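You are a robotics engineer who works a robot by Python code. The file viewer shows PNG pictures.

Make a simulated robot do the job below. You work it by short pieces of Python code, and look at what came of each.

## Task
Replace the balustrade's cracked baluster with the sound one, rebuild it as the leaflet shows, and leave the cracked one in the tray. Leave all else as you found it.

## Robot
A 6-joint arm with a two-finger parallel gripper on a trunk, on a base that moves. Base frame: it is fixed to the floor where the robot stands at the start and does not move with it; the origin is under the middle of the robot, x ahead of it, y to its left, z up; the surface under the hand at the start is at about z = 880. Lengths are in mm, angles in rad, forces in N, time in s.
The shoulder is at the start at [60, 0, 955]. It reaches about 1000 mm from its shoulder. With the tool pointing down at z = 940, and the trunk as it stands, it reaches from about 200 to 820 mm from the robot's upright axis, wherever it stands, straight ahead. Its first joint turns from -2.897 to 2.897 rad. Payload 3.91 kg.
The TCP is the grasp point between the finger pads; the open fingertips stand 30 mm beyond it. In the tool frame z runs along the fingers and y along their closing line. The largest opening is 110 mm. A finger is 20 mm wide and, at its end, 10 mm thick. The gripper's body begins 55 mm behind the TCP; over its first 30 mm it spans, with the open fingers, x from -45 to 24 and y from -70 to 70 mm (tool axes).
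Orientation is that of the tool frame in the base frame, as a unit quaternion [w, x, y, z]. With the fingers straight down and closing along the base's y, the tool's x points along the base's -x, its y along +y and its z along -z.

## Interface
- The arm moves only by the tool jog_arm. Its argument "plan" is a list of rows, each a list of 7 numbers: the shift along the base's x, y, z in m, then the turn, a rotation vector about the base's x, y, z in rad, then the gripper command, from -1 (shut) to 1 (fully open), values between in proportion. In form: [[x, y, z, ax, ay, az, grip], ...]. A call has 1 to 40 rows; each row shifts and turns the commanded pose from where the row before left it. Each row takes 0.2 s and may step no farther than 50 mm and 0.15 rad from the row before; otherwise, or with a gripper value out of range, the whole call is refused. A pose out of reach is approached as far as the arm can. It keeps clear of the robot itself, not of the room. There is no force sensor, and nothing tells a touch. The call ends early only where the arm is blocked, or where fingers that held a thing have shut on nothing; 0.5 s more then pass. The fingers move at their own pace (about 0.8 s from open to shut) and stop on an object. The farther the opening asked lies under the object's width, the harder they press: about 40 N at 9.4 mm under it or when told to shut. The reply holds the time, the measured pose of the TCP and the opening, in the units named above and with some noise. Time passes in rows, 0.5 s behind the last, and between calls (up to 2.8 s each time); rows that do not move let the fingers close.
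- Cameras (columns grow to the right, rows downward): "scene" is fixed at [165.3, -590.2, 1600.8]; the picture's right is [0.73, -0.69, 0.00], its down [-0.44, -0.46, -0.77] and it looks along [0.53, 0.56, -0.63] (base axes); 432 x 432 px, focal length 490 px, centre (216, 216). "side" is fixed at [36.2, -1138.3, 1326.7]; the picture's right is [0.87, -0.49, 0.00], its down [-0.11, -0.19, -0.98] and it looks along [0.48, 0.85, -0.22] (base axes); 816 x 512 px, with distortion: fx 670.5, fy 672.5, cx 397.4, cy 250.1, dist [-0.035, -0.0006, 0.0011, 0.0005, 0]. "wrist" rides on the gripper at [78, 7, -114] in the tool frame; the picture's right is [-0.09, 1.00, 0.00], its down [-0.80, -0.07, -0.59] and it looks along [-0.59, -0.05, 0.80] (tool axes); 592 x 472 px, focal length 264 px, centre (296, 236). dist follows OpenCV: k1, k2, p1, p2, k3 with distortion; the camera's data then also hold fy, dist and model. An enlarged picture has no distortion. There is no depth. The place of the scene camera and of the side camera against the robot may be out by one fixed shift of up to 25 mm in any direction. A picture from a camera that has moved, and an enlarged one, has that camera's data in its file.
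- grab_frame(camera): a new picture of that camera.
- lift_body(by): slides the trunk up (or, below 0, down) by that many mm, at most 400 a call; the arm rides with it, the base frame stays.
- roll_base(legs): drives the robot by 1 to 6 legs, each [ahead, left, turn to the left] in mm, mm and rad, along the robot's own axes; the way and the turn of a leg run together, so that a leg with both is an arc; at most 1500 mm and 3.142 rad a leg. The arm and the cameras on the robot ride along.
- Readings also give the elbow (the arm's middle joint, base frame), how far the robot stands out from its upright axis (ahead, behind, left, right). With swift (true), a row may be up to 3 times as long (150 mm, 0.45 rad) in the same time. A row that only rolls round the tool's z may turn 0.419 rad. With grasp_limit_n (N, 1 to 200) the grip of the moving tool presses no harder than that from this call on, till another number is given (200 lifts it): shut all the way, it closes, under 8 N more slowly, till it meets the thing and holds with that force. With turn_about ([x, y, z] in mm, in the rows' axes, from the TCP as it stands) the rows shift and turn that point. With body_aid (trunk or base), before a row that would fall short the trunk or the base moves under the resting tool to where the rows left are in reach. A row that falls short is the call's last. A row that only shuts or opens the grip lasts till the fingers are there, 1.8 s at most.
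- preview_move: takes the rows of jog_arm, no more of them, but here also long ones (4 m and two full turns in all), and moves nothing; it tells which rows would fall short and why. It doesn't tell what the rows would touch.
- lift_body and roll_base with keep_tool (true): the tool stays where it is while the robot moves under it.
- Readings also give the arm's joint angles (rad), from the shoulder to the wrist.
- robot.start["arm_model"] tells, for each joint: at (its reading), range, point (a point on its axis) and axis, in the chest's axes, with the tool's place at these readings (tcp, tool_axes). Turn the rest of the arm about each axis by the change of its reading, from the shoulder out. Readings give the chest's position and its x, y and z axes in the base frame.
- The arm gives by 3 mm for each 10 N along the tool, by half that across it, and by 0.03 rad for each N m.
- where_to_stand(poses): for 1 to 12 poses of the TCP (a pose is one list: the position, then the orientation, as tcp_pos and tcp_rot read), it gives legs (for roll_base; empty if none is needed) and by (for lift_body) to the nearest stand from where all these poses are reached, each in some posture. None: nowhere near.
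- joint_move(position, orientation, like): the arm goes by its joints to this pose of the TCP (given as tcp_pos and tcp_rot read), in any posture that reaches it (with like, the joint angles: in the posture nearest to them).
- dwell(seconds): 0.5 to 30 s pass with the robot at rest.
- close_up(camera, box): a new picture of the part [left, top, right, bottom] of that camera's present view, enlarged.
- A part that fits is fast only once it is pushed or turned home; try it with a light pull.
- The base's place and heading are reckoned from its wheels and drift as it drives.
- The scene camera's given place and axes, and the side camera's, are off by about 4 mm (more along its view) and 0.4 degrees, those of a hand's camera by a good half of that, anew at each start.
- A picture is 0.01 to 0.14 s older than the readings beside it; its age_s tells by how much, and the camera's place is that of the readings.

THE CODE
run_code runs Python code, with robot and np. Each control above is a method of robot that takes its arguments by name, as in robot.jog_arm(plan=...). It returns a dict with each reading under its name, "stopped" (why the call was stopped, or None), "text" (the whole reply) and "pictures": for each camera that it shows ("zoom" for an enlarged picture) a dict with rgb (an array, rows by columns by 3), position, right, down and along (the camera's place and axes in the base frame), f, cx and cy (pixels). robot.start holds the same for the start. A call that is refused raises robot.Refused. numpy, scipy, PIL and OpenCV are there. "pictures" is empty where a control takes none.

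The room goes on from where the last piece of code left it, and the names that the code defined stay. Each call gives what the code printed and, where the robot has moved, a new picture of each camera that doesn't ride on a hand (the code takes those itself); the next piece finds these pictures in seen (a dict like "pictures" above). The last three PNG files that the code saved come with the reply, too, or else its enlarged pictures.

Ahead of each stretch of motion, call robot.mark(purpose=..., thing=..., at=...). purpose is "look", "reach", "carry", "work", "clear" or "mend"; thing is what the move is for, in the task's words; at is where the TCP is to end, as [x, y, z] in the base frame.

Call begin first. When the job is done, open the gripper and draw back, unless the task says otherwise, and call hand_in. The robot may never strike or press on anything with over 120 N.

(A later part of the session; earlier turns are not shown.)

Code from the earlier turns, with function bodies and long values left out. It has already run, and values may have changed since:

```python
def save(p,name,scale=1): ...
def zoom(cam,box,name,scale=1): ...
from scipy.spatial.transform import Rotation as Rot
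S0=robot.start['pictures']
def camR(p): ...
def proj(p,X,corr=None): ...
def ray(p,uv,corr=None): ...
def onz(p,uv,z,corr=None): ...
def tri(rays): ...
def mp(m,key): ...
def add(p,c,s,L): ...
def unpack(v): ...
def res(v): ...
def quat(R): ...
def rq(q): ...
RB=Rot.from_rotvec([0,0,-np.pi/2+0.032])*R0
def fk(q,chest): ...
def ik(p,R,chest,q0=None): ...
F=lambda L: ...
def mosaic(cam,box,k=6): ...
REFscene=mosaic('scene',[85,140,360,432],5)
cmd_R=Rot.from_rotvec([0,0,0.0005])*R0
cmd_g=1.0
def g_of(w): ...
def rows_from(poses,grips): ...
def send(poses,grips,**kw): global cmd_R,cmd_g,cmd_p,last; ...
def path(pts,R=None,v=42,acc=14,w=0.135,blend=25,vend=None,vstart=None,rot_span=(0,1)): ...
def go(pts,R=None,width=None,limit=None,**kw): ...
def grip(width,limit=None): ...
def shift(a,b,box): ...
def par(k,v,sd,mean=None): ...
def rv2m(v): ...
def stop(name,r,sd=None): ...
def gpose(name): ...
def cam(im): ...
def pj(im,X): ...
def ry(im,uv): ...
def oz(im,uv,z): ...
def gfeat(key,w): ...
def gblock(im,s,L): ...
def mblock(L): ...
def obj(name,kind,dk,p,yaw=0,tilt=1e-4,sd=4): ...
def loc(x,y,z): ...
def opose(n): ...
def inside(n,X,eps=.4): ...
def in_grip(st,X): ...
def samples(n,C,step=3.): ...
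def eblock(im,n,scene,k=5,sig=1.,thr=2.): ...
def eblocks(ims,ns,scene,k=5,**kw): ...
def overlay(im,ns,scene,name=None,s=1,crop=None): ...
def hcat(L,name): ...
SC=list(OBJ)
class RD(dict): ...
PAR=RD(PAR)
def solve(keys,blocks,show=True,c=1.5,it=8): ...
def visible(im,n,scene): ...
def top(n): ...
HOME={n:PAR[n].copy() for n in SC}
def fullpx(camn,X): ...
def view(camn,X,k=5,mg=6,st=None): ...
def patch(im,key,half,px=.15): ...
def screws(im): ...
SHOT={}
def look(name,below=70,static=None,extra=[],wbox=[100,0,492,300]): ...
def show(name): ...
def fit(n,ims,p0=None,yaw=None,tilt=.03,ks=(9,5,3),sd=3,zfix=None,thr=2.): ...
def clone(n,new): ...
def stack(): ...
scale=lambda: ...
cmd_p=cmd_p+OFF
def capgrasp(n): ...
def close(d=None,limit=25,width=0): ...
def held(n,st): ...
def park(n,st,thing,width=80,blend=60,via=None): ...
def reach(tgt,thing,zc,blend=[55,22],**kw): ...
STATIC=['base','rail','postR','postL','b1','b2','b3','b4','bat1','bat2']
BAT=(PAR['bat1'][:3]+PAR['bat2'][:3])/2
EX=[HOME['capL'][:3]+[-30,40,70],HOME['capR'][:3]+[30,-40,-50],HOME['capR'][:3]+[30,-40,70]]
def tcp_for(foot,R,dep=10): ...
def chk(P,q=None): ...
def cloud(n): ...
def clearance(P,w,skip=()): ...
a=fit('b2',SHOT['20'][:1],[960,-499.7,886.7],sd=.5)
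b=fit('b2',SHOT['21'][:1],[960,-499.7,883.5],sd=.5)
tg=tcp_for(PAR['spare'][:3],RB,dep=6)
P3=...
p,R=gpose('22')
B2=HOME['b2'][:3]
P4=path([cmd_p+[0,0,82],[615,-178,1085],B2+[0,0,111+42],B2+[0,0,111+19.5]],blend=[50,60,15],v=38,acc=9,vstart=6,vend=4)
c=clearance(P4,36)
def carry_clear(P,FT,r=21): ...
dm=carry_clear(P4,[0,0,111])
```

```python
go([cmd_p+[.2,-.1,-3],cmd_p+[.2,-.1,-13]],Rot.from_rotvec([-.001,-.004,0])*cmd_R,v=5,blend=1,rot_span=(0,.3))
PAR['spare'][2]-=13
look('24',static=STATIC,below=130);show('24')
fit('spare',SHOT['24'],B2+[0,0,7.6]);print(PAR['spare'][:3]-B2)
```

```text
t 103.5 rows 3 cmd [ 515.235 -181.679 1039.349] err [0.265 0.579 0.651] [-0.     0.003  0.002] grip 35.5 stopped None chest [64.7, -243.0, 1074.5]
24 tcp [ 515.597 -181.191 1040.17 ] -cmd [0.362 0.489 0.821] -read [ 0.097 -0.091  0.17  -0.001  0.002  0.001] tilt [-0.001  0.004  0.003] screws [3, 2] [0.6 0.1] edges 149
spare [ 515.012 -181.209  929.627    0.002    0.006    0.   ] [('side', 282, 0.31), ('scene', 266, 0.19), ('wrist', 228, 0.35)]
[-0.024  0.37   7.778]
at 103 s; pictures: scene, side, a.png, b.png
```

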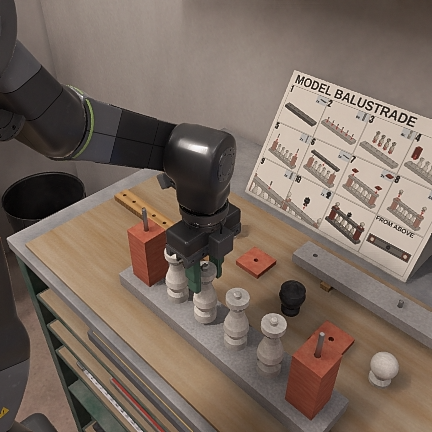

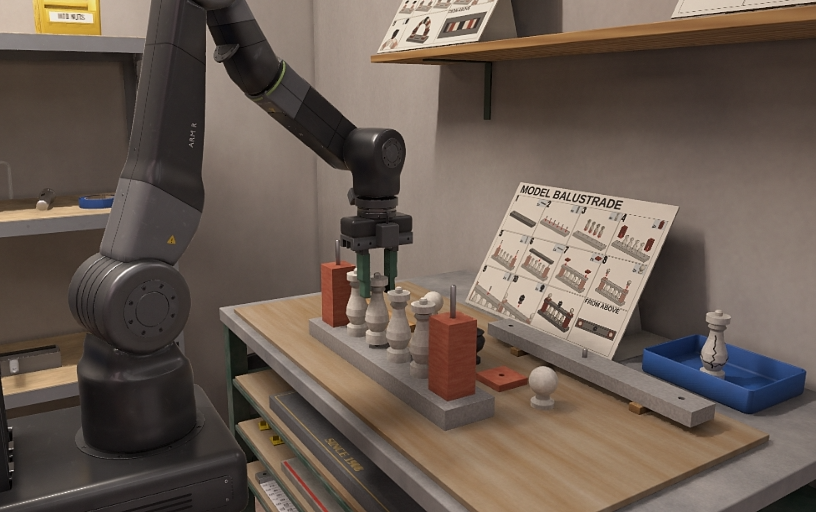

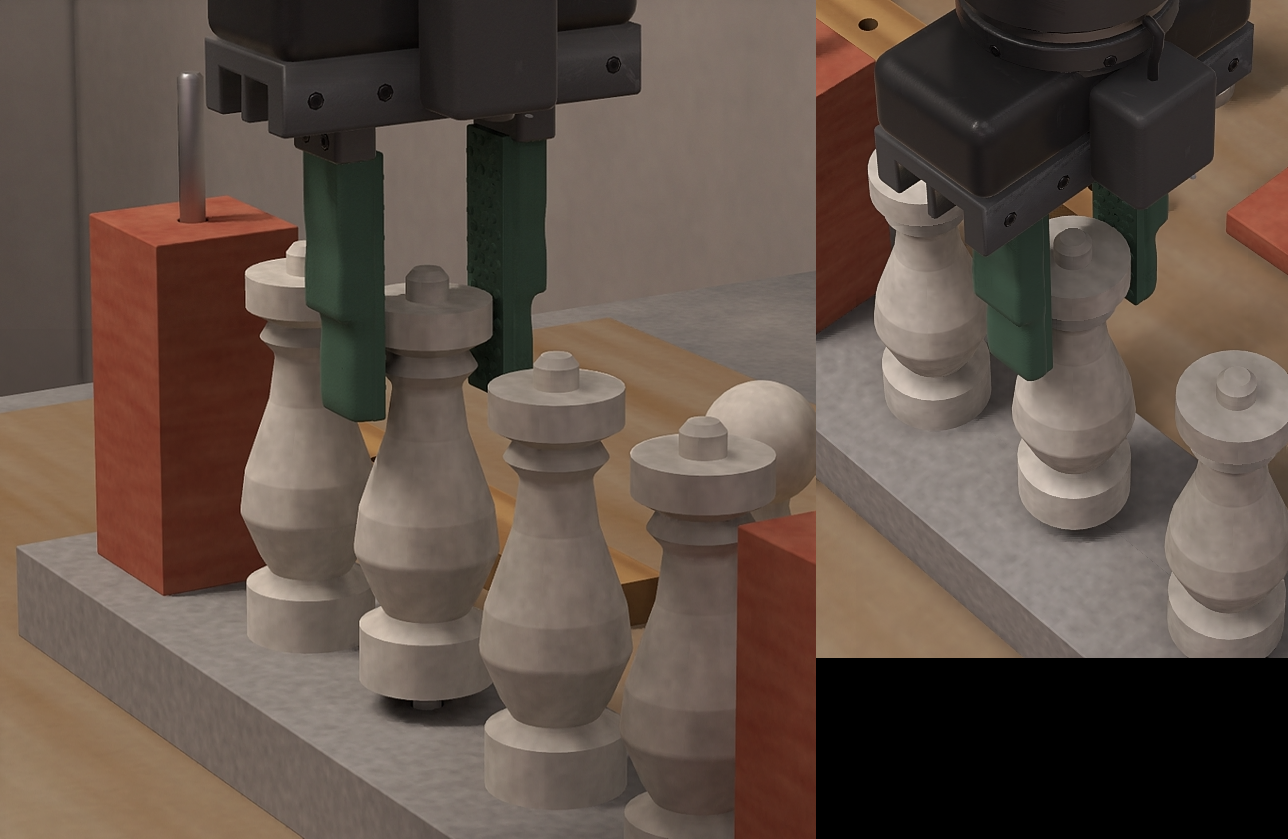

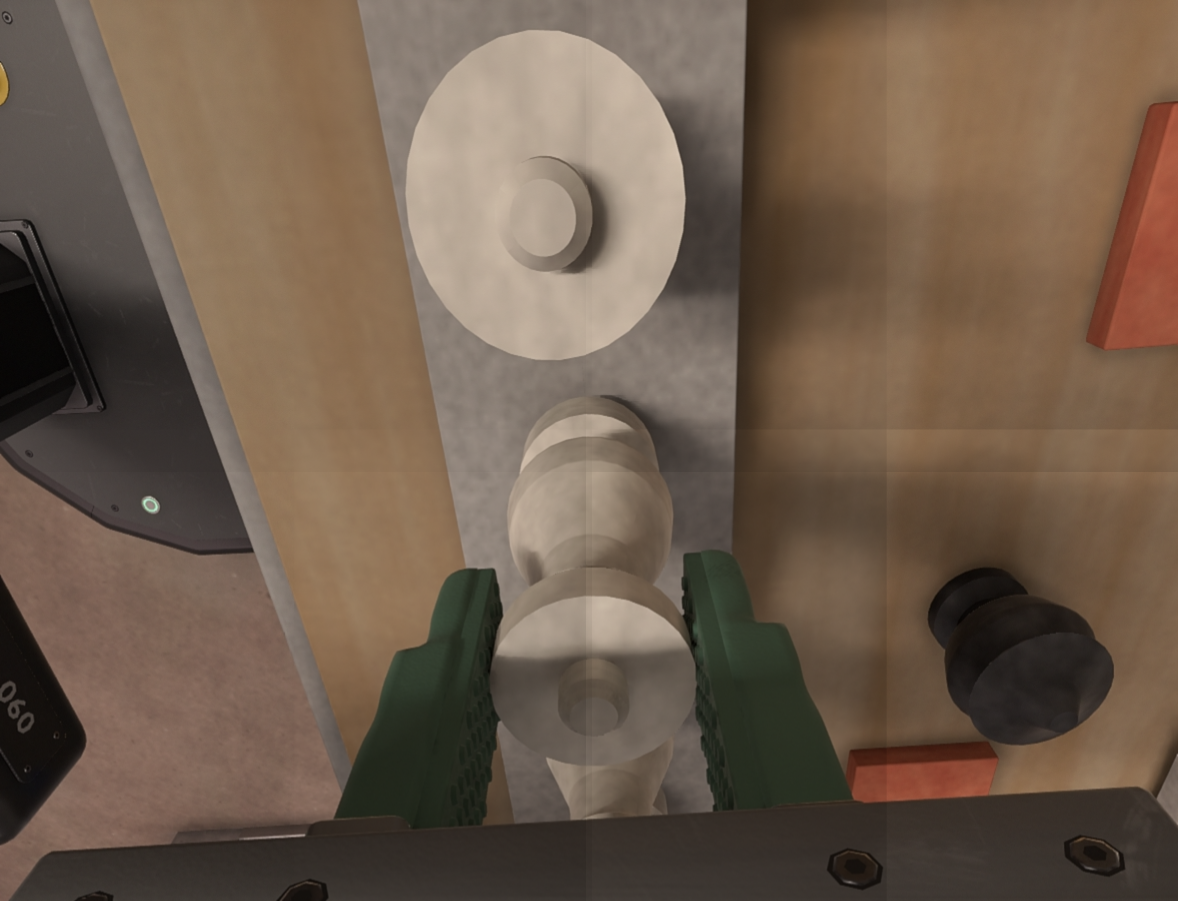

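```python
go([cmd_p+[0,-.2,-9.8]],v=4,vend=2)
PAR['spare'][2]=B2[2]
look('25',static=STATIC,below=125);show('25')
fit('spare',SHOT['25'],B2);print(PAR['spare'][:3]-B2)
RX=[BAT+[-40,220,0],BAT+[40,-220,0],BAT+[-40,-220,0],BAT+[40,220,40]]
fit('rail',[view('side',RX,6,st='25'),view('scene',RX,5,st='25')],ks=(5,3))
```

```text
t 104.3 rows 3 cmd [ 515.235 -181.879 1029.549] err [ 0.565 -0.721  2.851] [-0.     0.003  0.002] grip 35.5 stopped None chest [64.3, -242.9, 1074.7]
25 tcp [ 515.292 -182.152 1032.408] -cmd [ 0.057 -0.273  2.859] -read [-0.508  0.448  0.008 -0.001  0.     0.001] tilt [-0.002  0.003  0.003] screws [3, 2] [0.4 0.2] edges 148
spare [ 514.783 -182.136  921.892    0.003    0.005    0.   ] [('side', 272, 0.18), ('scene', 265, 0.18), ('wrist', 226, 0.28)]
[-0.252 -0.557  0.043]
rail [ 776.215 -398.717  904.013   -0.      -0.001    0.032] [('side', 191, 0.09), ('scene', 101, 0.09)]
at 104 s; pictures: scene, side, a.png, b.png
```

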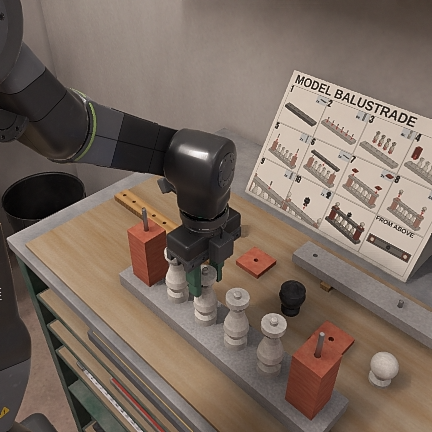

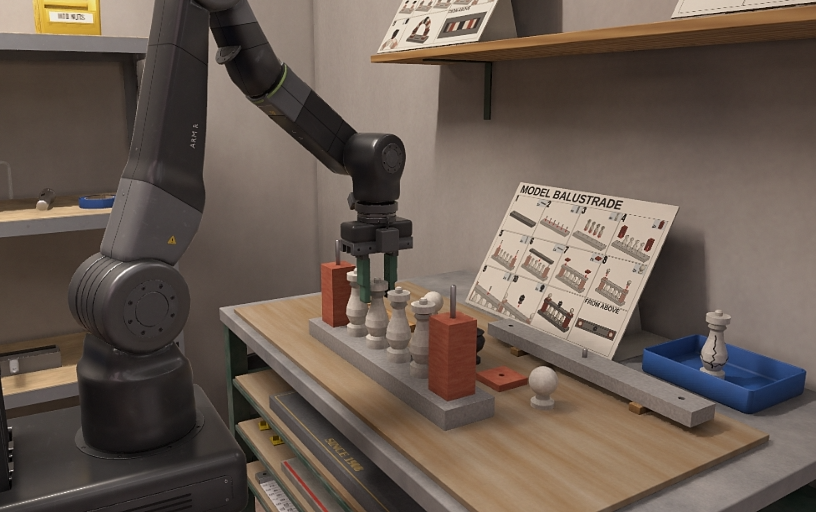

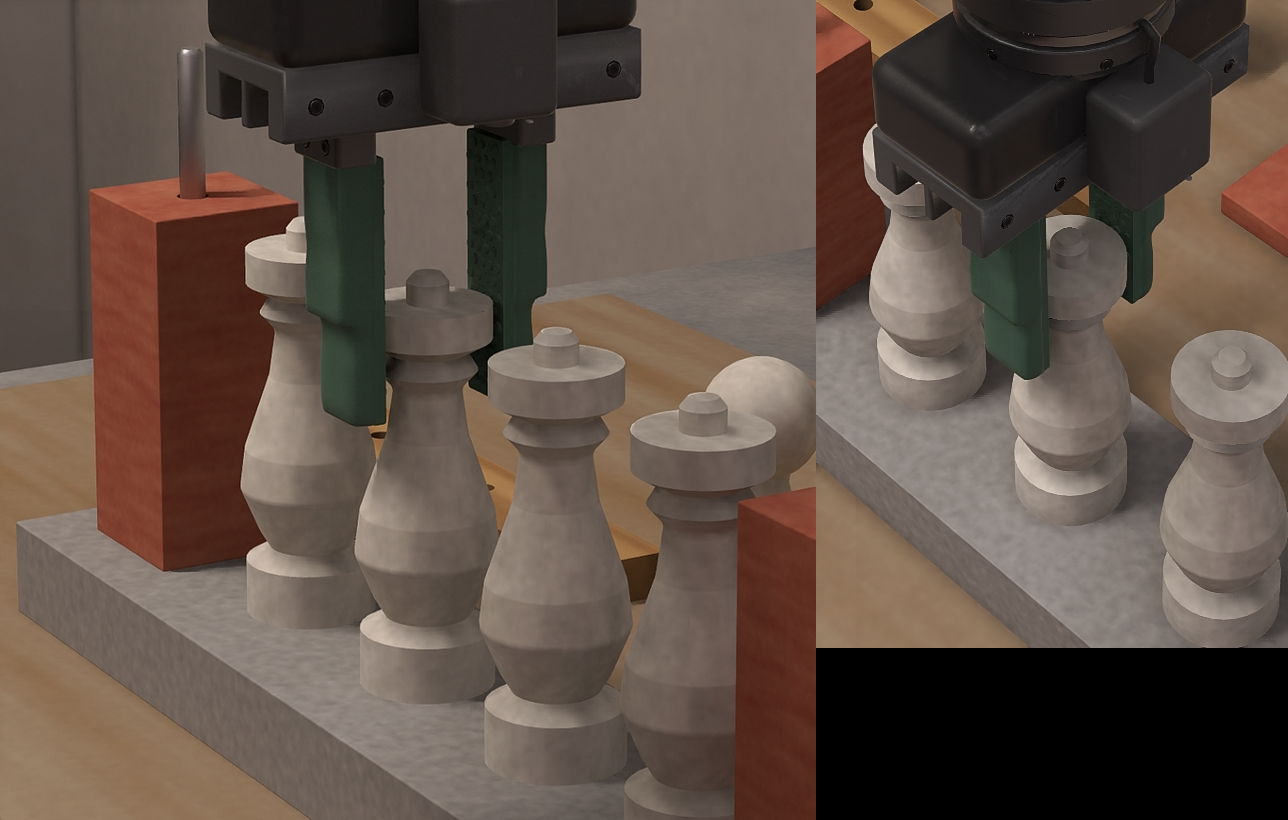

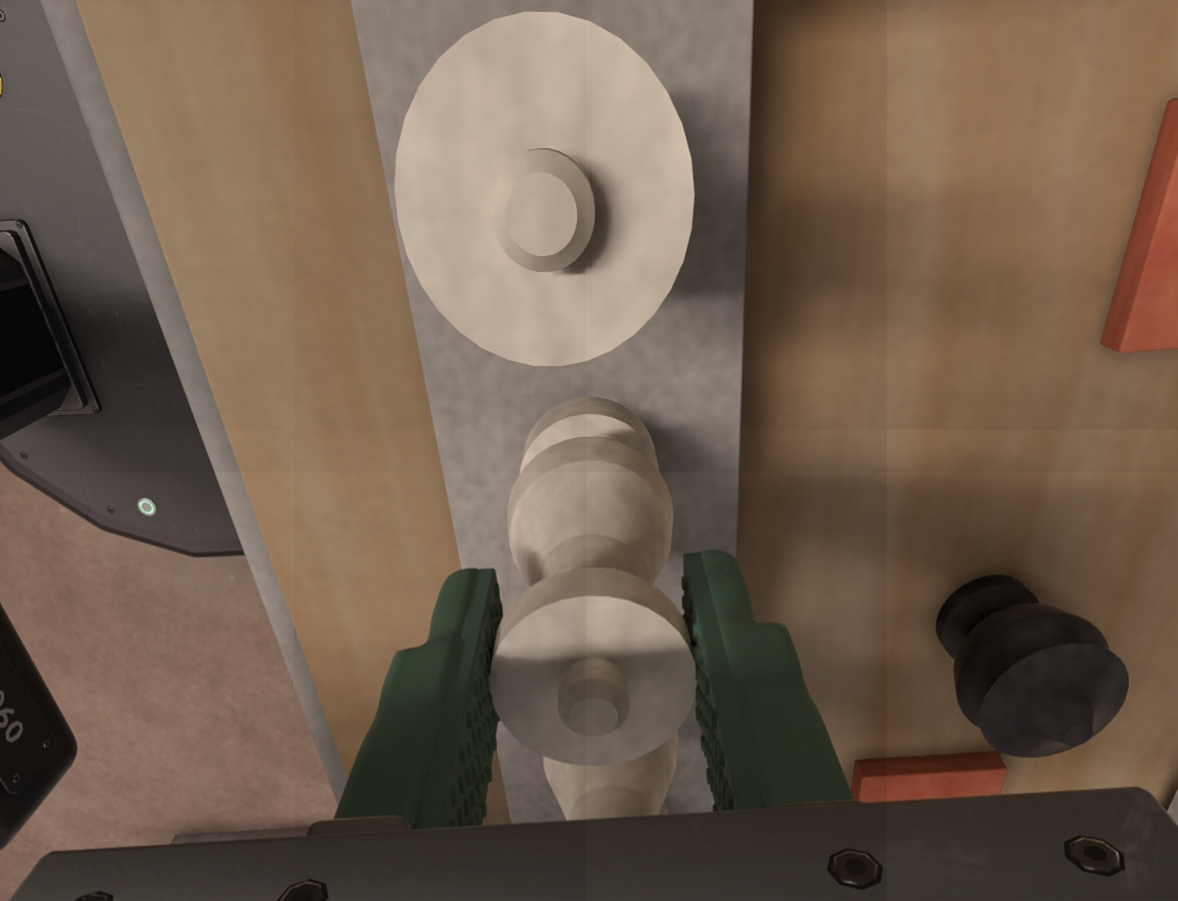

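```python
robot.mark(purpose='clear',thing='sound baluster',at=(cmd_p+[0,0,65]).tolist());grip(76)
STATIC.append('spare');SC.remove('pinB')
tg=PAR['rail'][:3]+[.4,.2,24.8]
P5=path([[cmd_p[0],cmd_p[1],1100],[tg[0],tg[1],1040],tg],RB,blend=[26,70],vend=5)
c=clearance(P5,76)
robot.mark(purpose='reach',thing='rail',at=tg.tolist())
if c>9:
    send(P5,[cmd_g]*len(P5))
    look('26',static=['rail'],below=40);show('26')
    p,R=gpose('26');print('rail in tool',(PAR['rail'][:3]-p)@R)
    MX=[HOME['capL'][:3]+[-30,40,30],HOME['capR'][:3]+[30,-40,-140],HOME['capR'][:3]+[30,-40,30]]
    V=[view('side',MX,6,st='26')]
    for n in ['pinR','pinL']: fit(n,V,tilt=.01,zfix=1032.,sd=.3,ks=(5,3))
    fit('spare',V,tilt=.003,sd=.3,ks=(4,3))
```

```text
t 105.3 rows 1 cmd [ 515.235 -181.879 1029.549] err [ 2.365 -1.121  1.651] [-0.     0.003  0.002] grip 75.4 stopped None chest [64.6, -243.0, 1074.5]
{('b3', 'finger'): (18.0, 4), ('rail', 'finger'): (11.6, 17), ('spare', 'finger'): (19.9, 0)}
t 109.6 rows 18 cmd [ 776.615 -398.517  928.813] err [ 2.185 -0.483  1.087] [ 0.001 -0.001  0.002] grip 75.4 stopped None chest [65.8, -244.2, 1074.1]
26 tcp [ 778.687 -398.726  929.364] -cmd [ 2.072 -0.209  0.552] -read [-0.113  0.274 -0.536 -0.     0.     0.001] tilt [ 0.001 -0.001  0.003] screws [3, 1] [0.2 0.1] edges 22
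rail in tool [ 0.067 -2.506 25.348]
pinR [ 521.865 -396.499 1031.955   -0.008    0.005    0.   ] [('side', 78, 0.09)]
pinL [ 509.966  -37.226 1031.752   -0.026    0.013    0.   ] [('side', 75, 0.23)]
spare [ 514.799 -182.078  921.809    0.001   -0.       0.   ] [('side', 324, 0.13)]
at 110 s; pictures: scene, side, a.png, b.png
```

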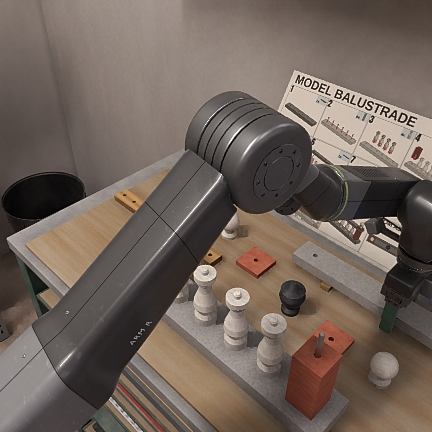

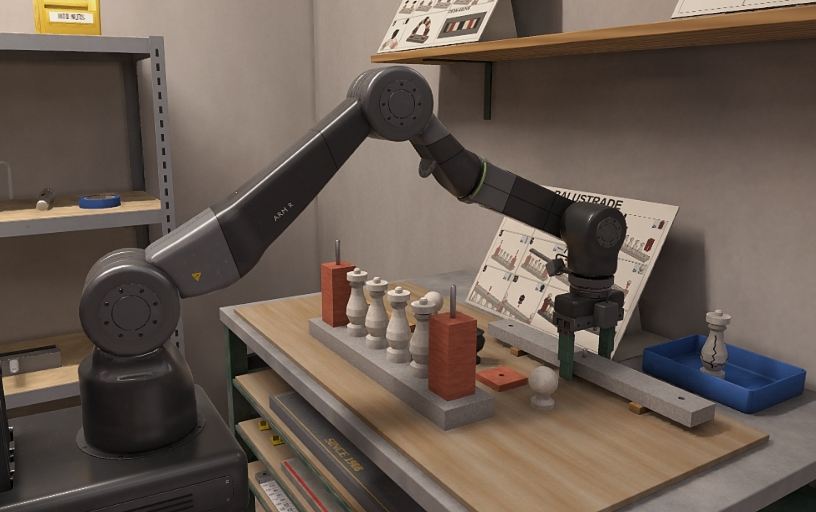

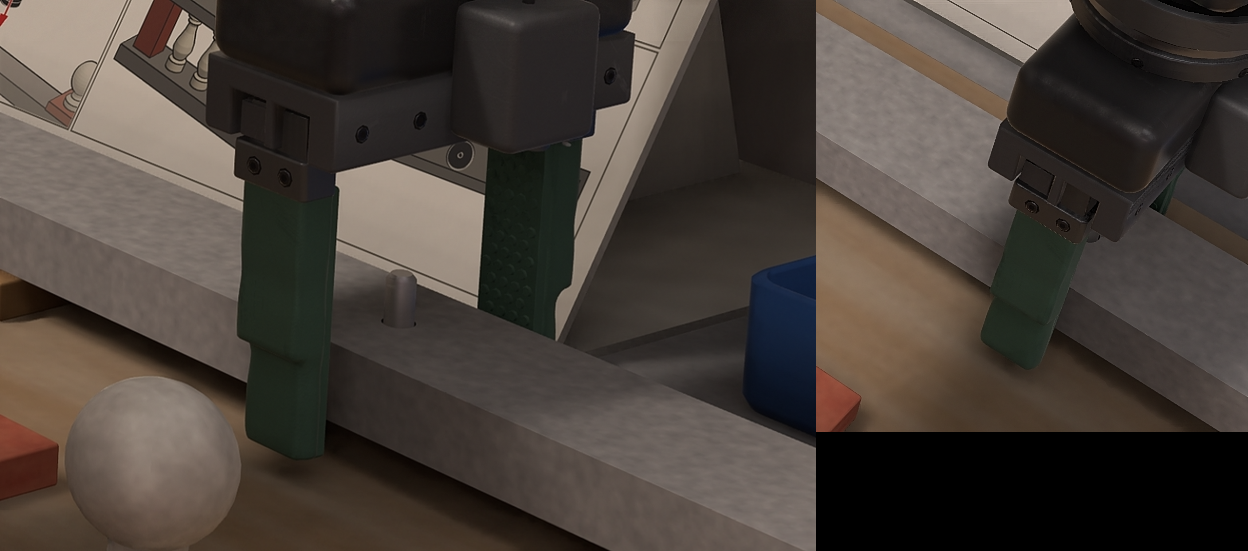

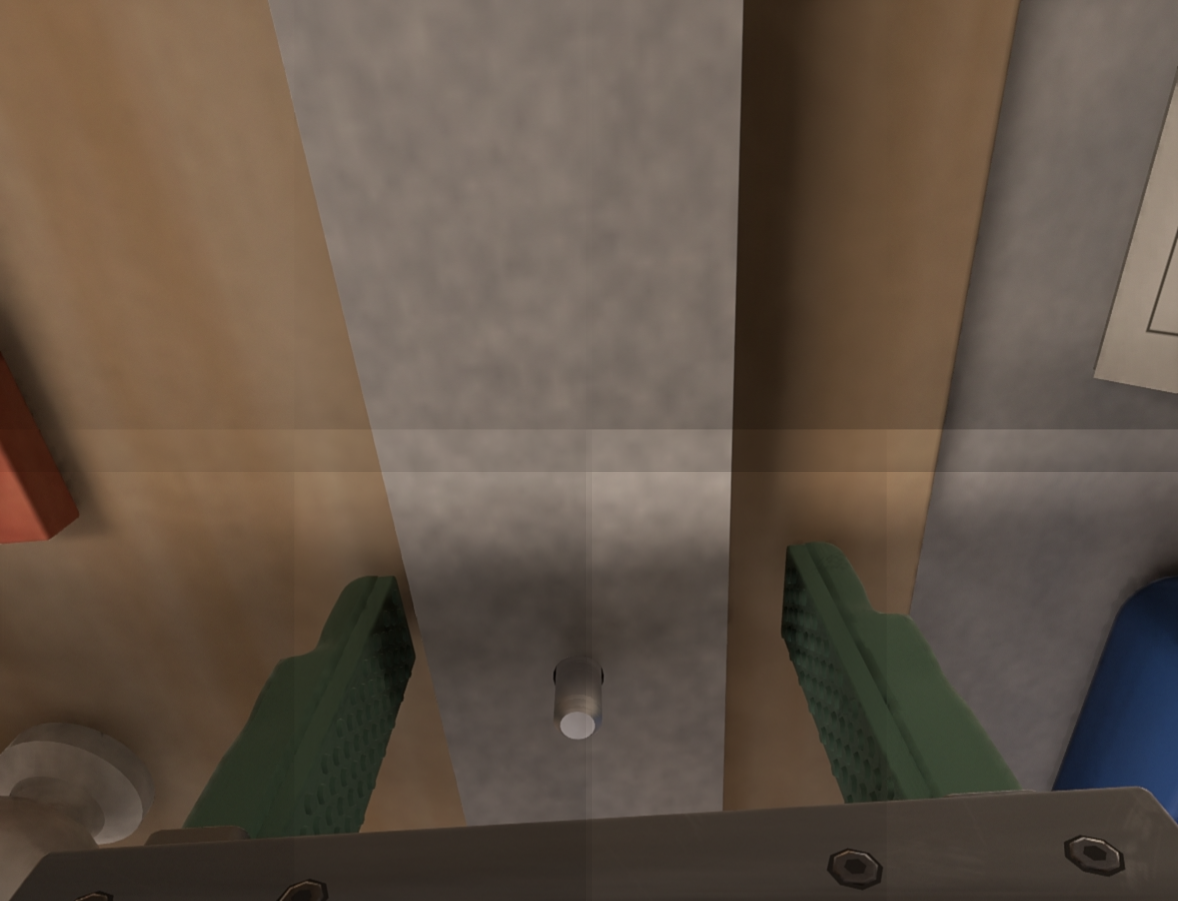

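```python
close([-2,0,0],limit=60)
SC.remove('rail');RH=HOME['rail'][:3]
robot.mark(purpose='carry',thing='rail',at=(RH+[0,0,25.3]).tolist())
P6=path([[cmd_p[0],cmd_p[1],1060],[620,-290,1130],RH+[0,0,98],RH+[0,0,75.5]],Rot.from_rotvec([0,0,-.001])*RB,blend=[70,60,16],v=36,acc=9,vstart=6,vend=3)
print([p.round() for p,_ in P6]);c=clearance(P6,52)
send(P6,[cmd_g]*len(P6))
PAR['rail'][:3]=RH+[0,0,51];SC.append('rail')
look('27',static=[],extra=EX)
def railcheck(st,z):
    fit('rail',SHOT[st][:2],RH+[0,0,z]);p,R=opose('rail')
    for k,s in (('R',-1),('L',1)):
        a,b=opose('pin'+k);print(k,'hole-tip',p+R@[0,s*180,0]-(a+b@[0,0,45.9]))
    print('rail-home',PAR['rail']-HOME['rail'],np.round(PAR['rail'][3:]-HOME['rail'][3:],4).tolist())
    save(SHOT[st][0],'a.png');save(SHOT[st][1],'b.png')
railcheck('27',51)
```

```text
t 110.9 rows 2 cmd [ 774.615 -398.517  928.813] err [ 0.485 -0.883  0.787] [-0.    -0.     0.005] grip 52.0 stopped None chest [65.6, -244.3, 1074.1]
[array([ 775., -399.,  934.]), array([ 775., -399.,  945.]), array([ 775., -399.,  962.]), array([ 775., -399.,  985.]), array([ 773., -397., 1013.]), array([ 763., -390., 1045.]), array([ 742., -376., 1071.]), array([ 716., -357., 1086.]), array([ 689., -338., 1099.]), array([ 661., -319., 1111.]), array([ 636., -301., 1121.]), array([ 612., -284., 1126.]), array([ 590., -269., 1129.]), array([ 571., -255., 1130.]), array([ 554., -243., 1130.]), array([ 539., -233., 1130.]), array([ 527., -224., 1130.]), array([ 519., -218., 1125.]), array([ 516., -217., 1116.]), array([ 516., -217., 1110.]), array([ 516., -217., 1107.])]
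{}
t 115.4 rows 21 cmd [ 516.205 -216.57  1107.452] err [ 1.395  0.67  -0.352] [-0.     0.003  0.006] grip 52.0 stopped None chest [65.8, -242.1, 1074.7]
27 tcp [ 517.429 -216.013 1107.32 ] -cmd [ 1.224  0.557 -0.132] -read [-0.171 -0.113  0.22   0.    -0.    -0.   ] tilt [-0.     0.003  0.006] screws [3, 2] [0.2 0.2] edges 0
rail [ 517.569 -216.223 1081.948   -0.001    0.001    0.033] [('side', 175, 0.23), ('scene', 173, 0.1)]
R hole-tip [1.347 0.028 4.197]
L hole-tip [ 1.136 -0.294  4.214]
rail-home [ 1.364  0.348 49.996 -0.001  0.001  0.   ] [-0.0006, 0.0013, 0.0004]
at 115 s; pictures: scene, side, a.png, b.png
```

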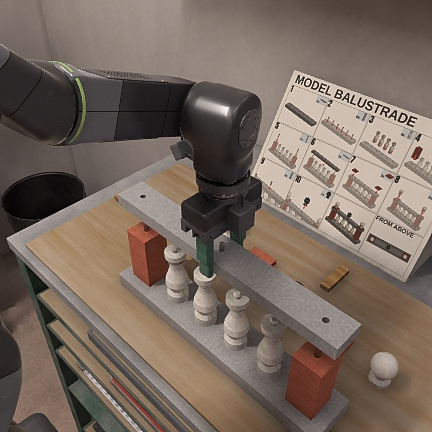

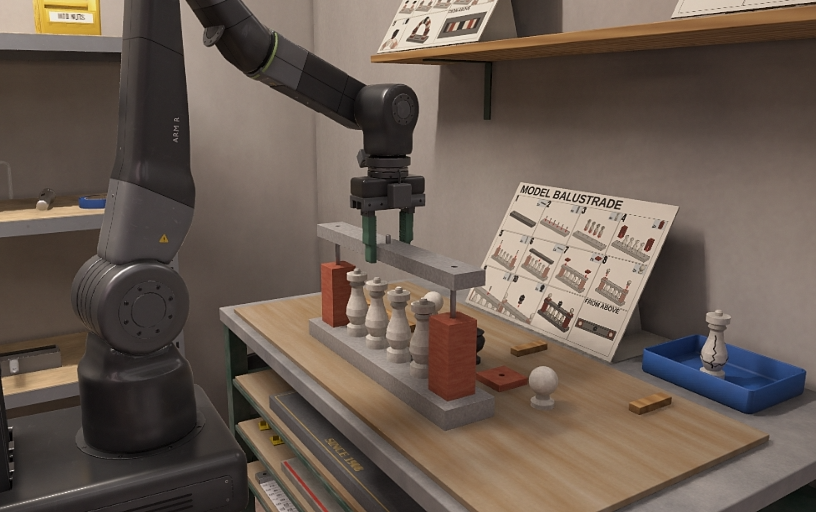

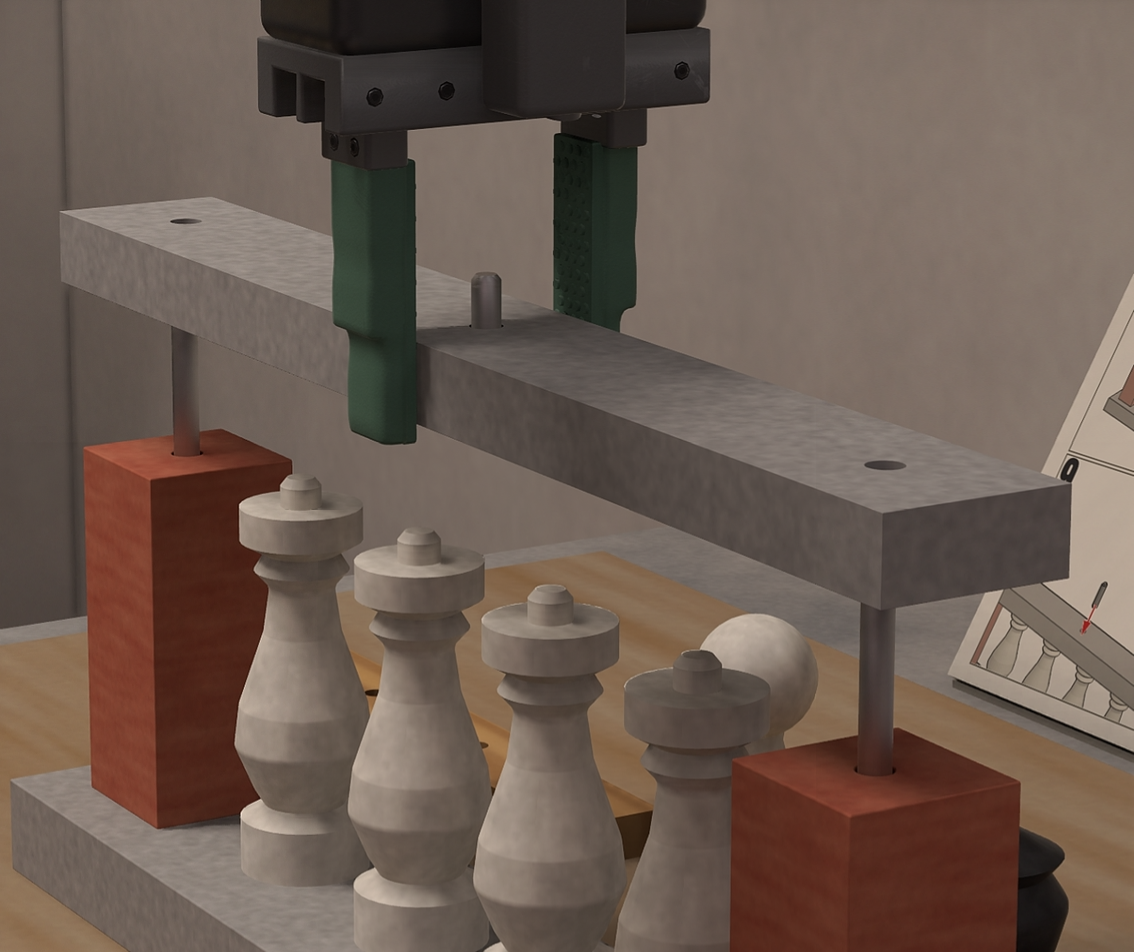

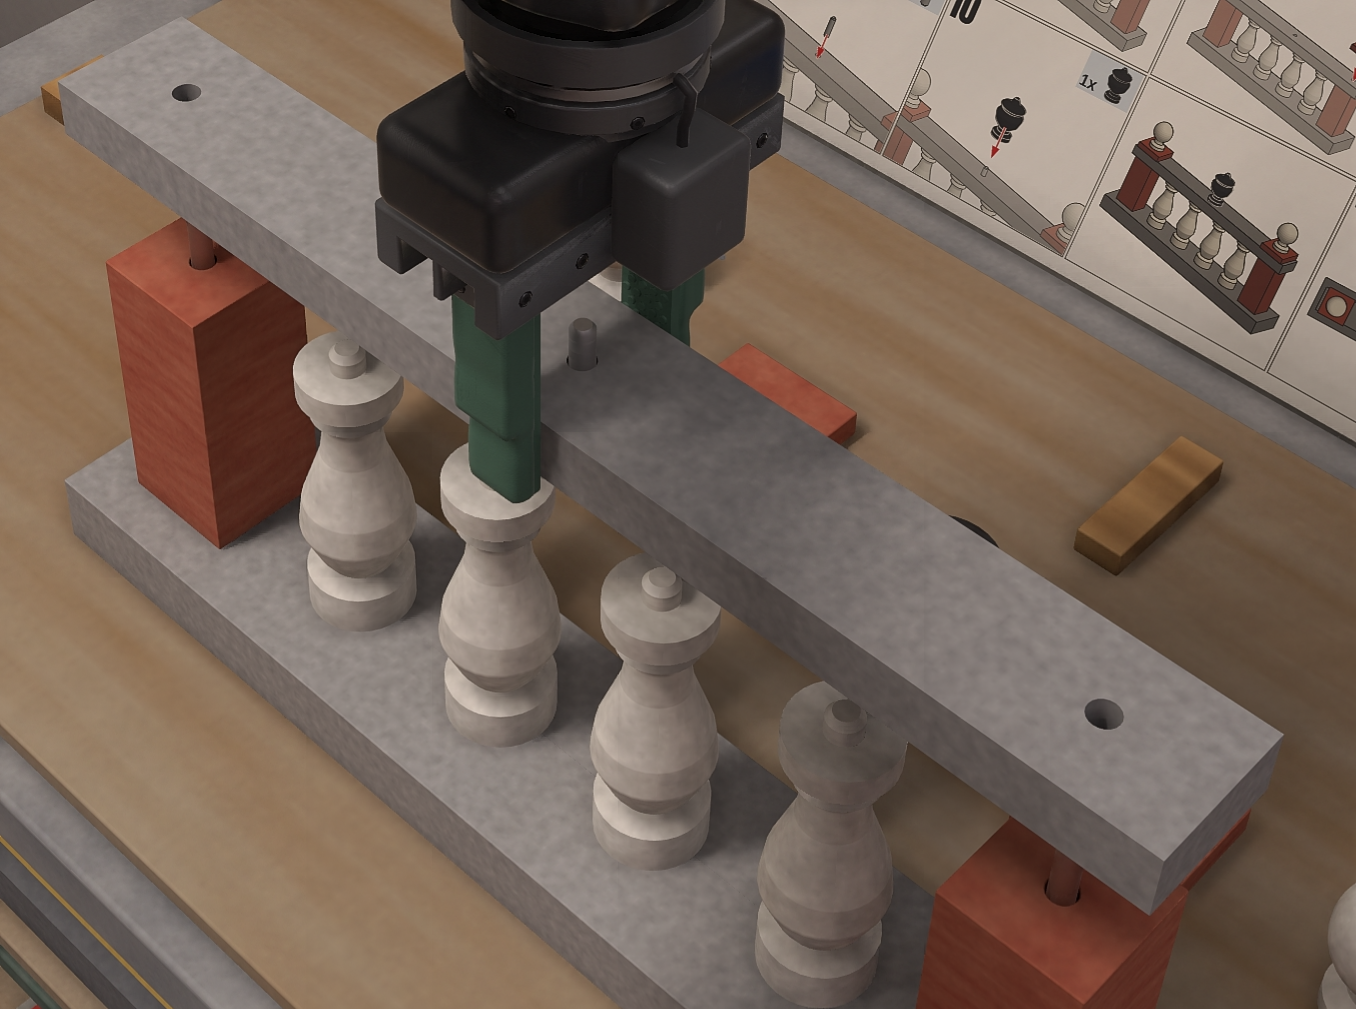

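```python
def steps(L,R=None):
    R=cmd_R if R is None else R;p=cmd_p.copy();return send([(p+np.array(d,float),R) for d in L],[cmd_g]*len(L))
steps([[-1,0,-1.5],[-1,0,-4],[-1,0,-7.5],[-1,0,-12]])
look('28',static=[],extra=EX);railcheck('28',38)
```

```text
t 116.6 rows 4 cmd [ 515.205 -216.57  1095.452] err [0.295 0.37  0.148] [-0.     0.003  0.006] grip 52.0 stopped None chest [65.8, -242.1, 1074.7]
28 tcp [ 515.356 -216.185 1095.855] -cmd [0.151 0.386 0.403] -read [-0.144  0.015  0.255 -0.    -0.    -0.   ] tilt [-0.     0.003  0.006] screws [3, 2] [0.3 0.2] edges 0
rail [ 515.516 -216.377 1070.479   -0.       0.001    0.033] [('side', 175, 0.17), ('scene', 173, 0.1)]
R hole-tip [-0.724 -0.127 -7.304]
L hole-tip [-0.901 -0.447 -7.223]
rail-home [-0.69   0.194 38.527 -0.     0.001  0.   ] [-0.0004, 0.0011, 0.0004]
at 117 s; pictures: scene, side, a.png, b.png
```

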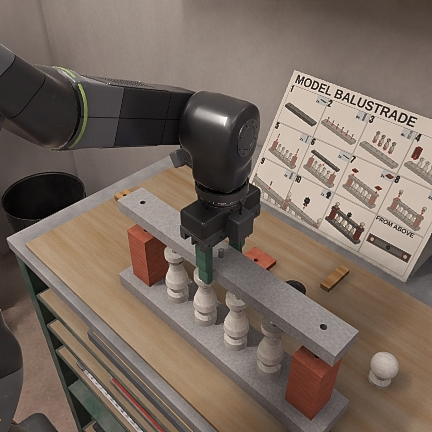

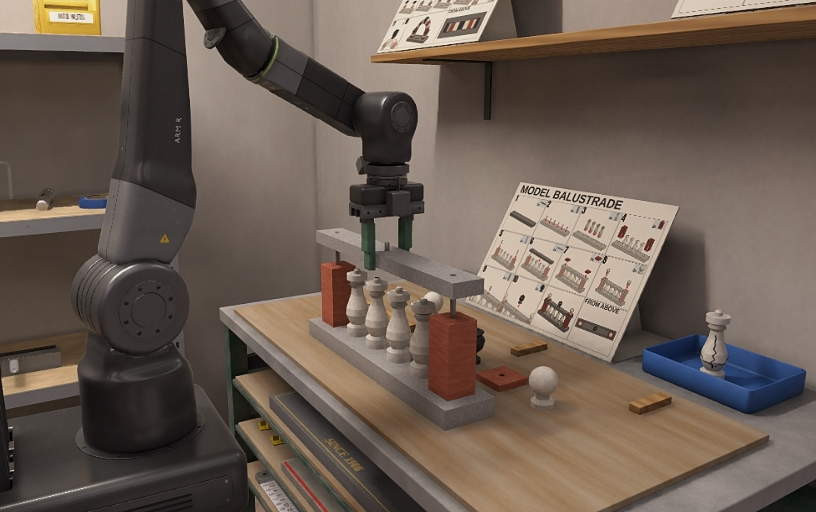

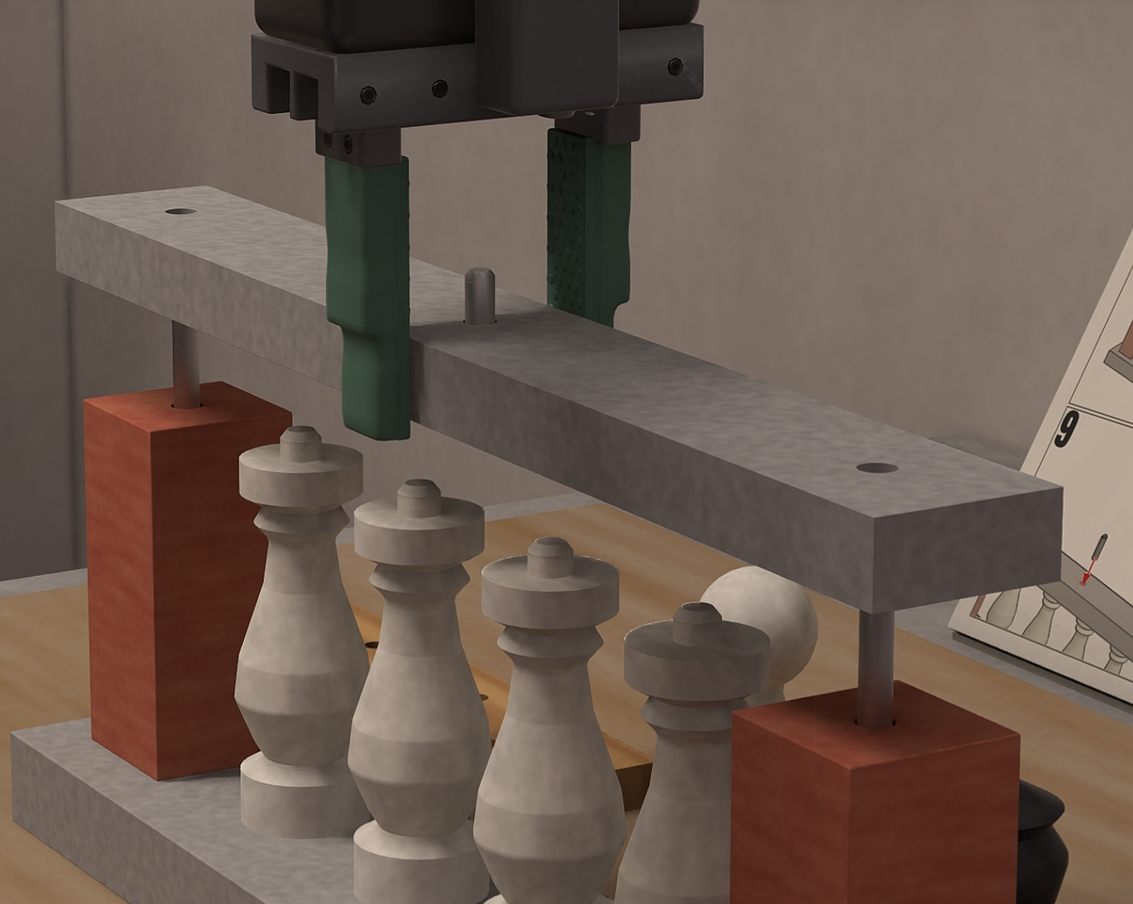

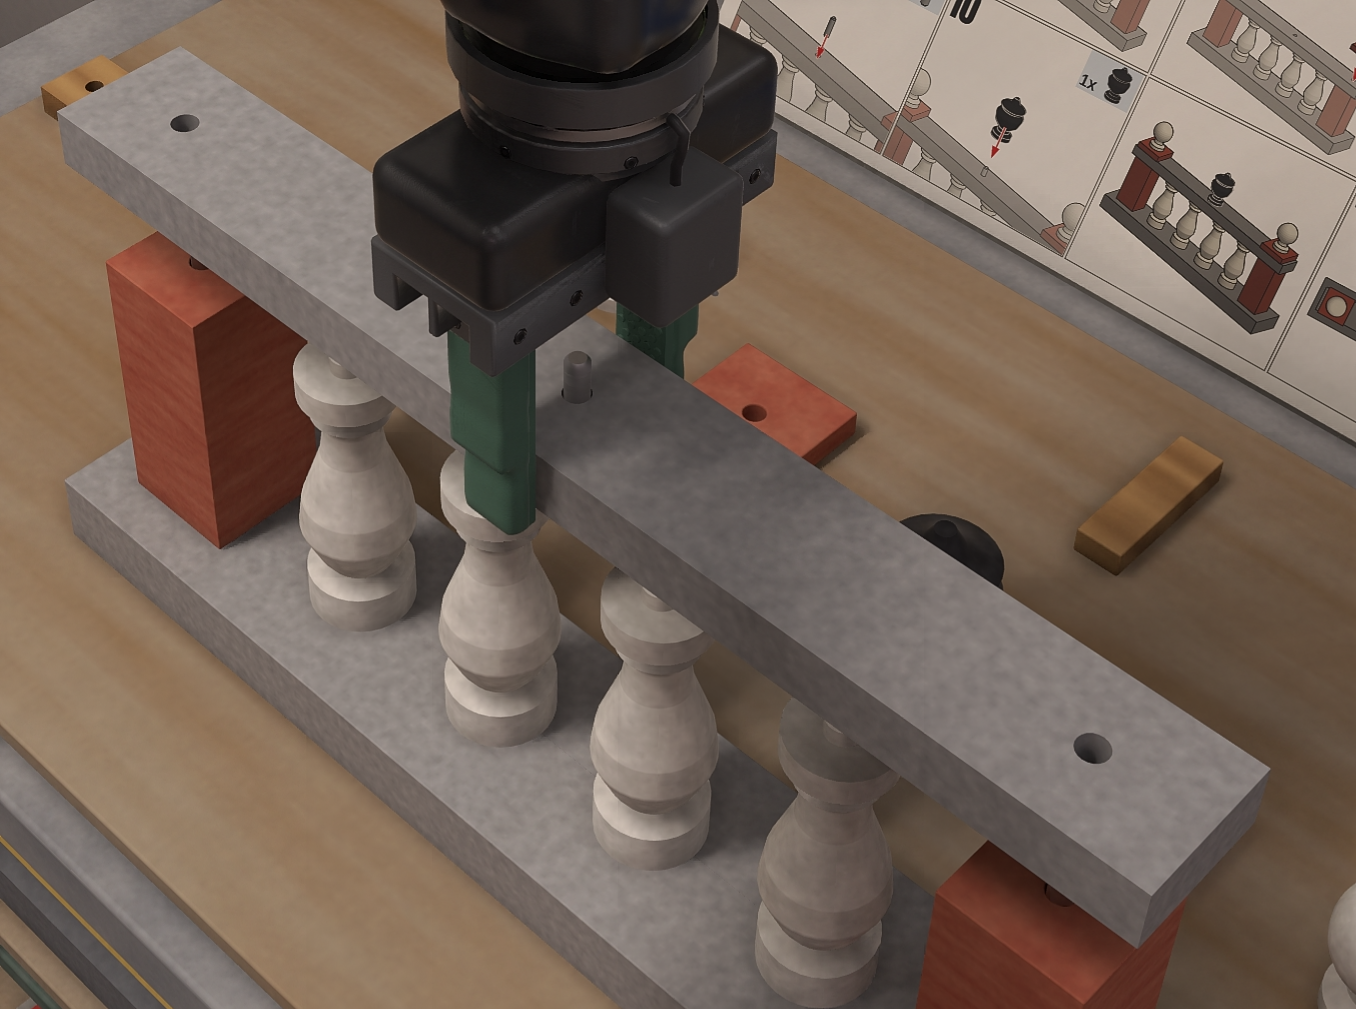

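```python
go([cmd_p+[.2,-.1,-27]],v=8,vstart=4,vend=4)
look('29',static=[],extra=EX);railcheck('29',11.5)
```

```text
t 117.9 rows 5 cmd [ 515.405 -216.67  1068.452] err [ 1.095  0.37  -1.152] [-0.     0.003  0.006] grip 52.0 stopped None chest [65.9, -242.1, 1074.7]
29 tcp [ 515.974 -215.907 1067.939] -cmd [ 0.569  0.764 -0.514] -read [-0.526  0.393  0.639 -0.     0.    -0.   ] tilt [-0.     0.003  0.006] screws [3, 2] [0.2 0.2] edges 0
rail [ 516.016 -216.204 1042.581   -0.001    0.002    0.033] [('side', 171, 0.15), ('scene', 168, 0.09)]
R hole-tip [ -0.174   0.047 -35.134]
L hole-tip [ -0.45   -0.277 -35.188]
rail-home [-0.19   0.366 10.629 -0.001  0.002  0.001] [-0.0008, 0.0018, 0.0006]
at 118 s; pictures: scene, side, a.png, b.png
```

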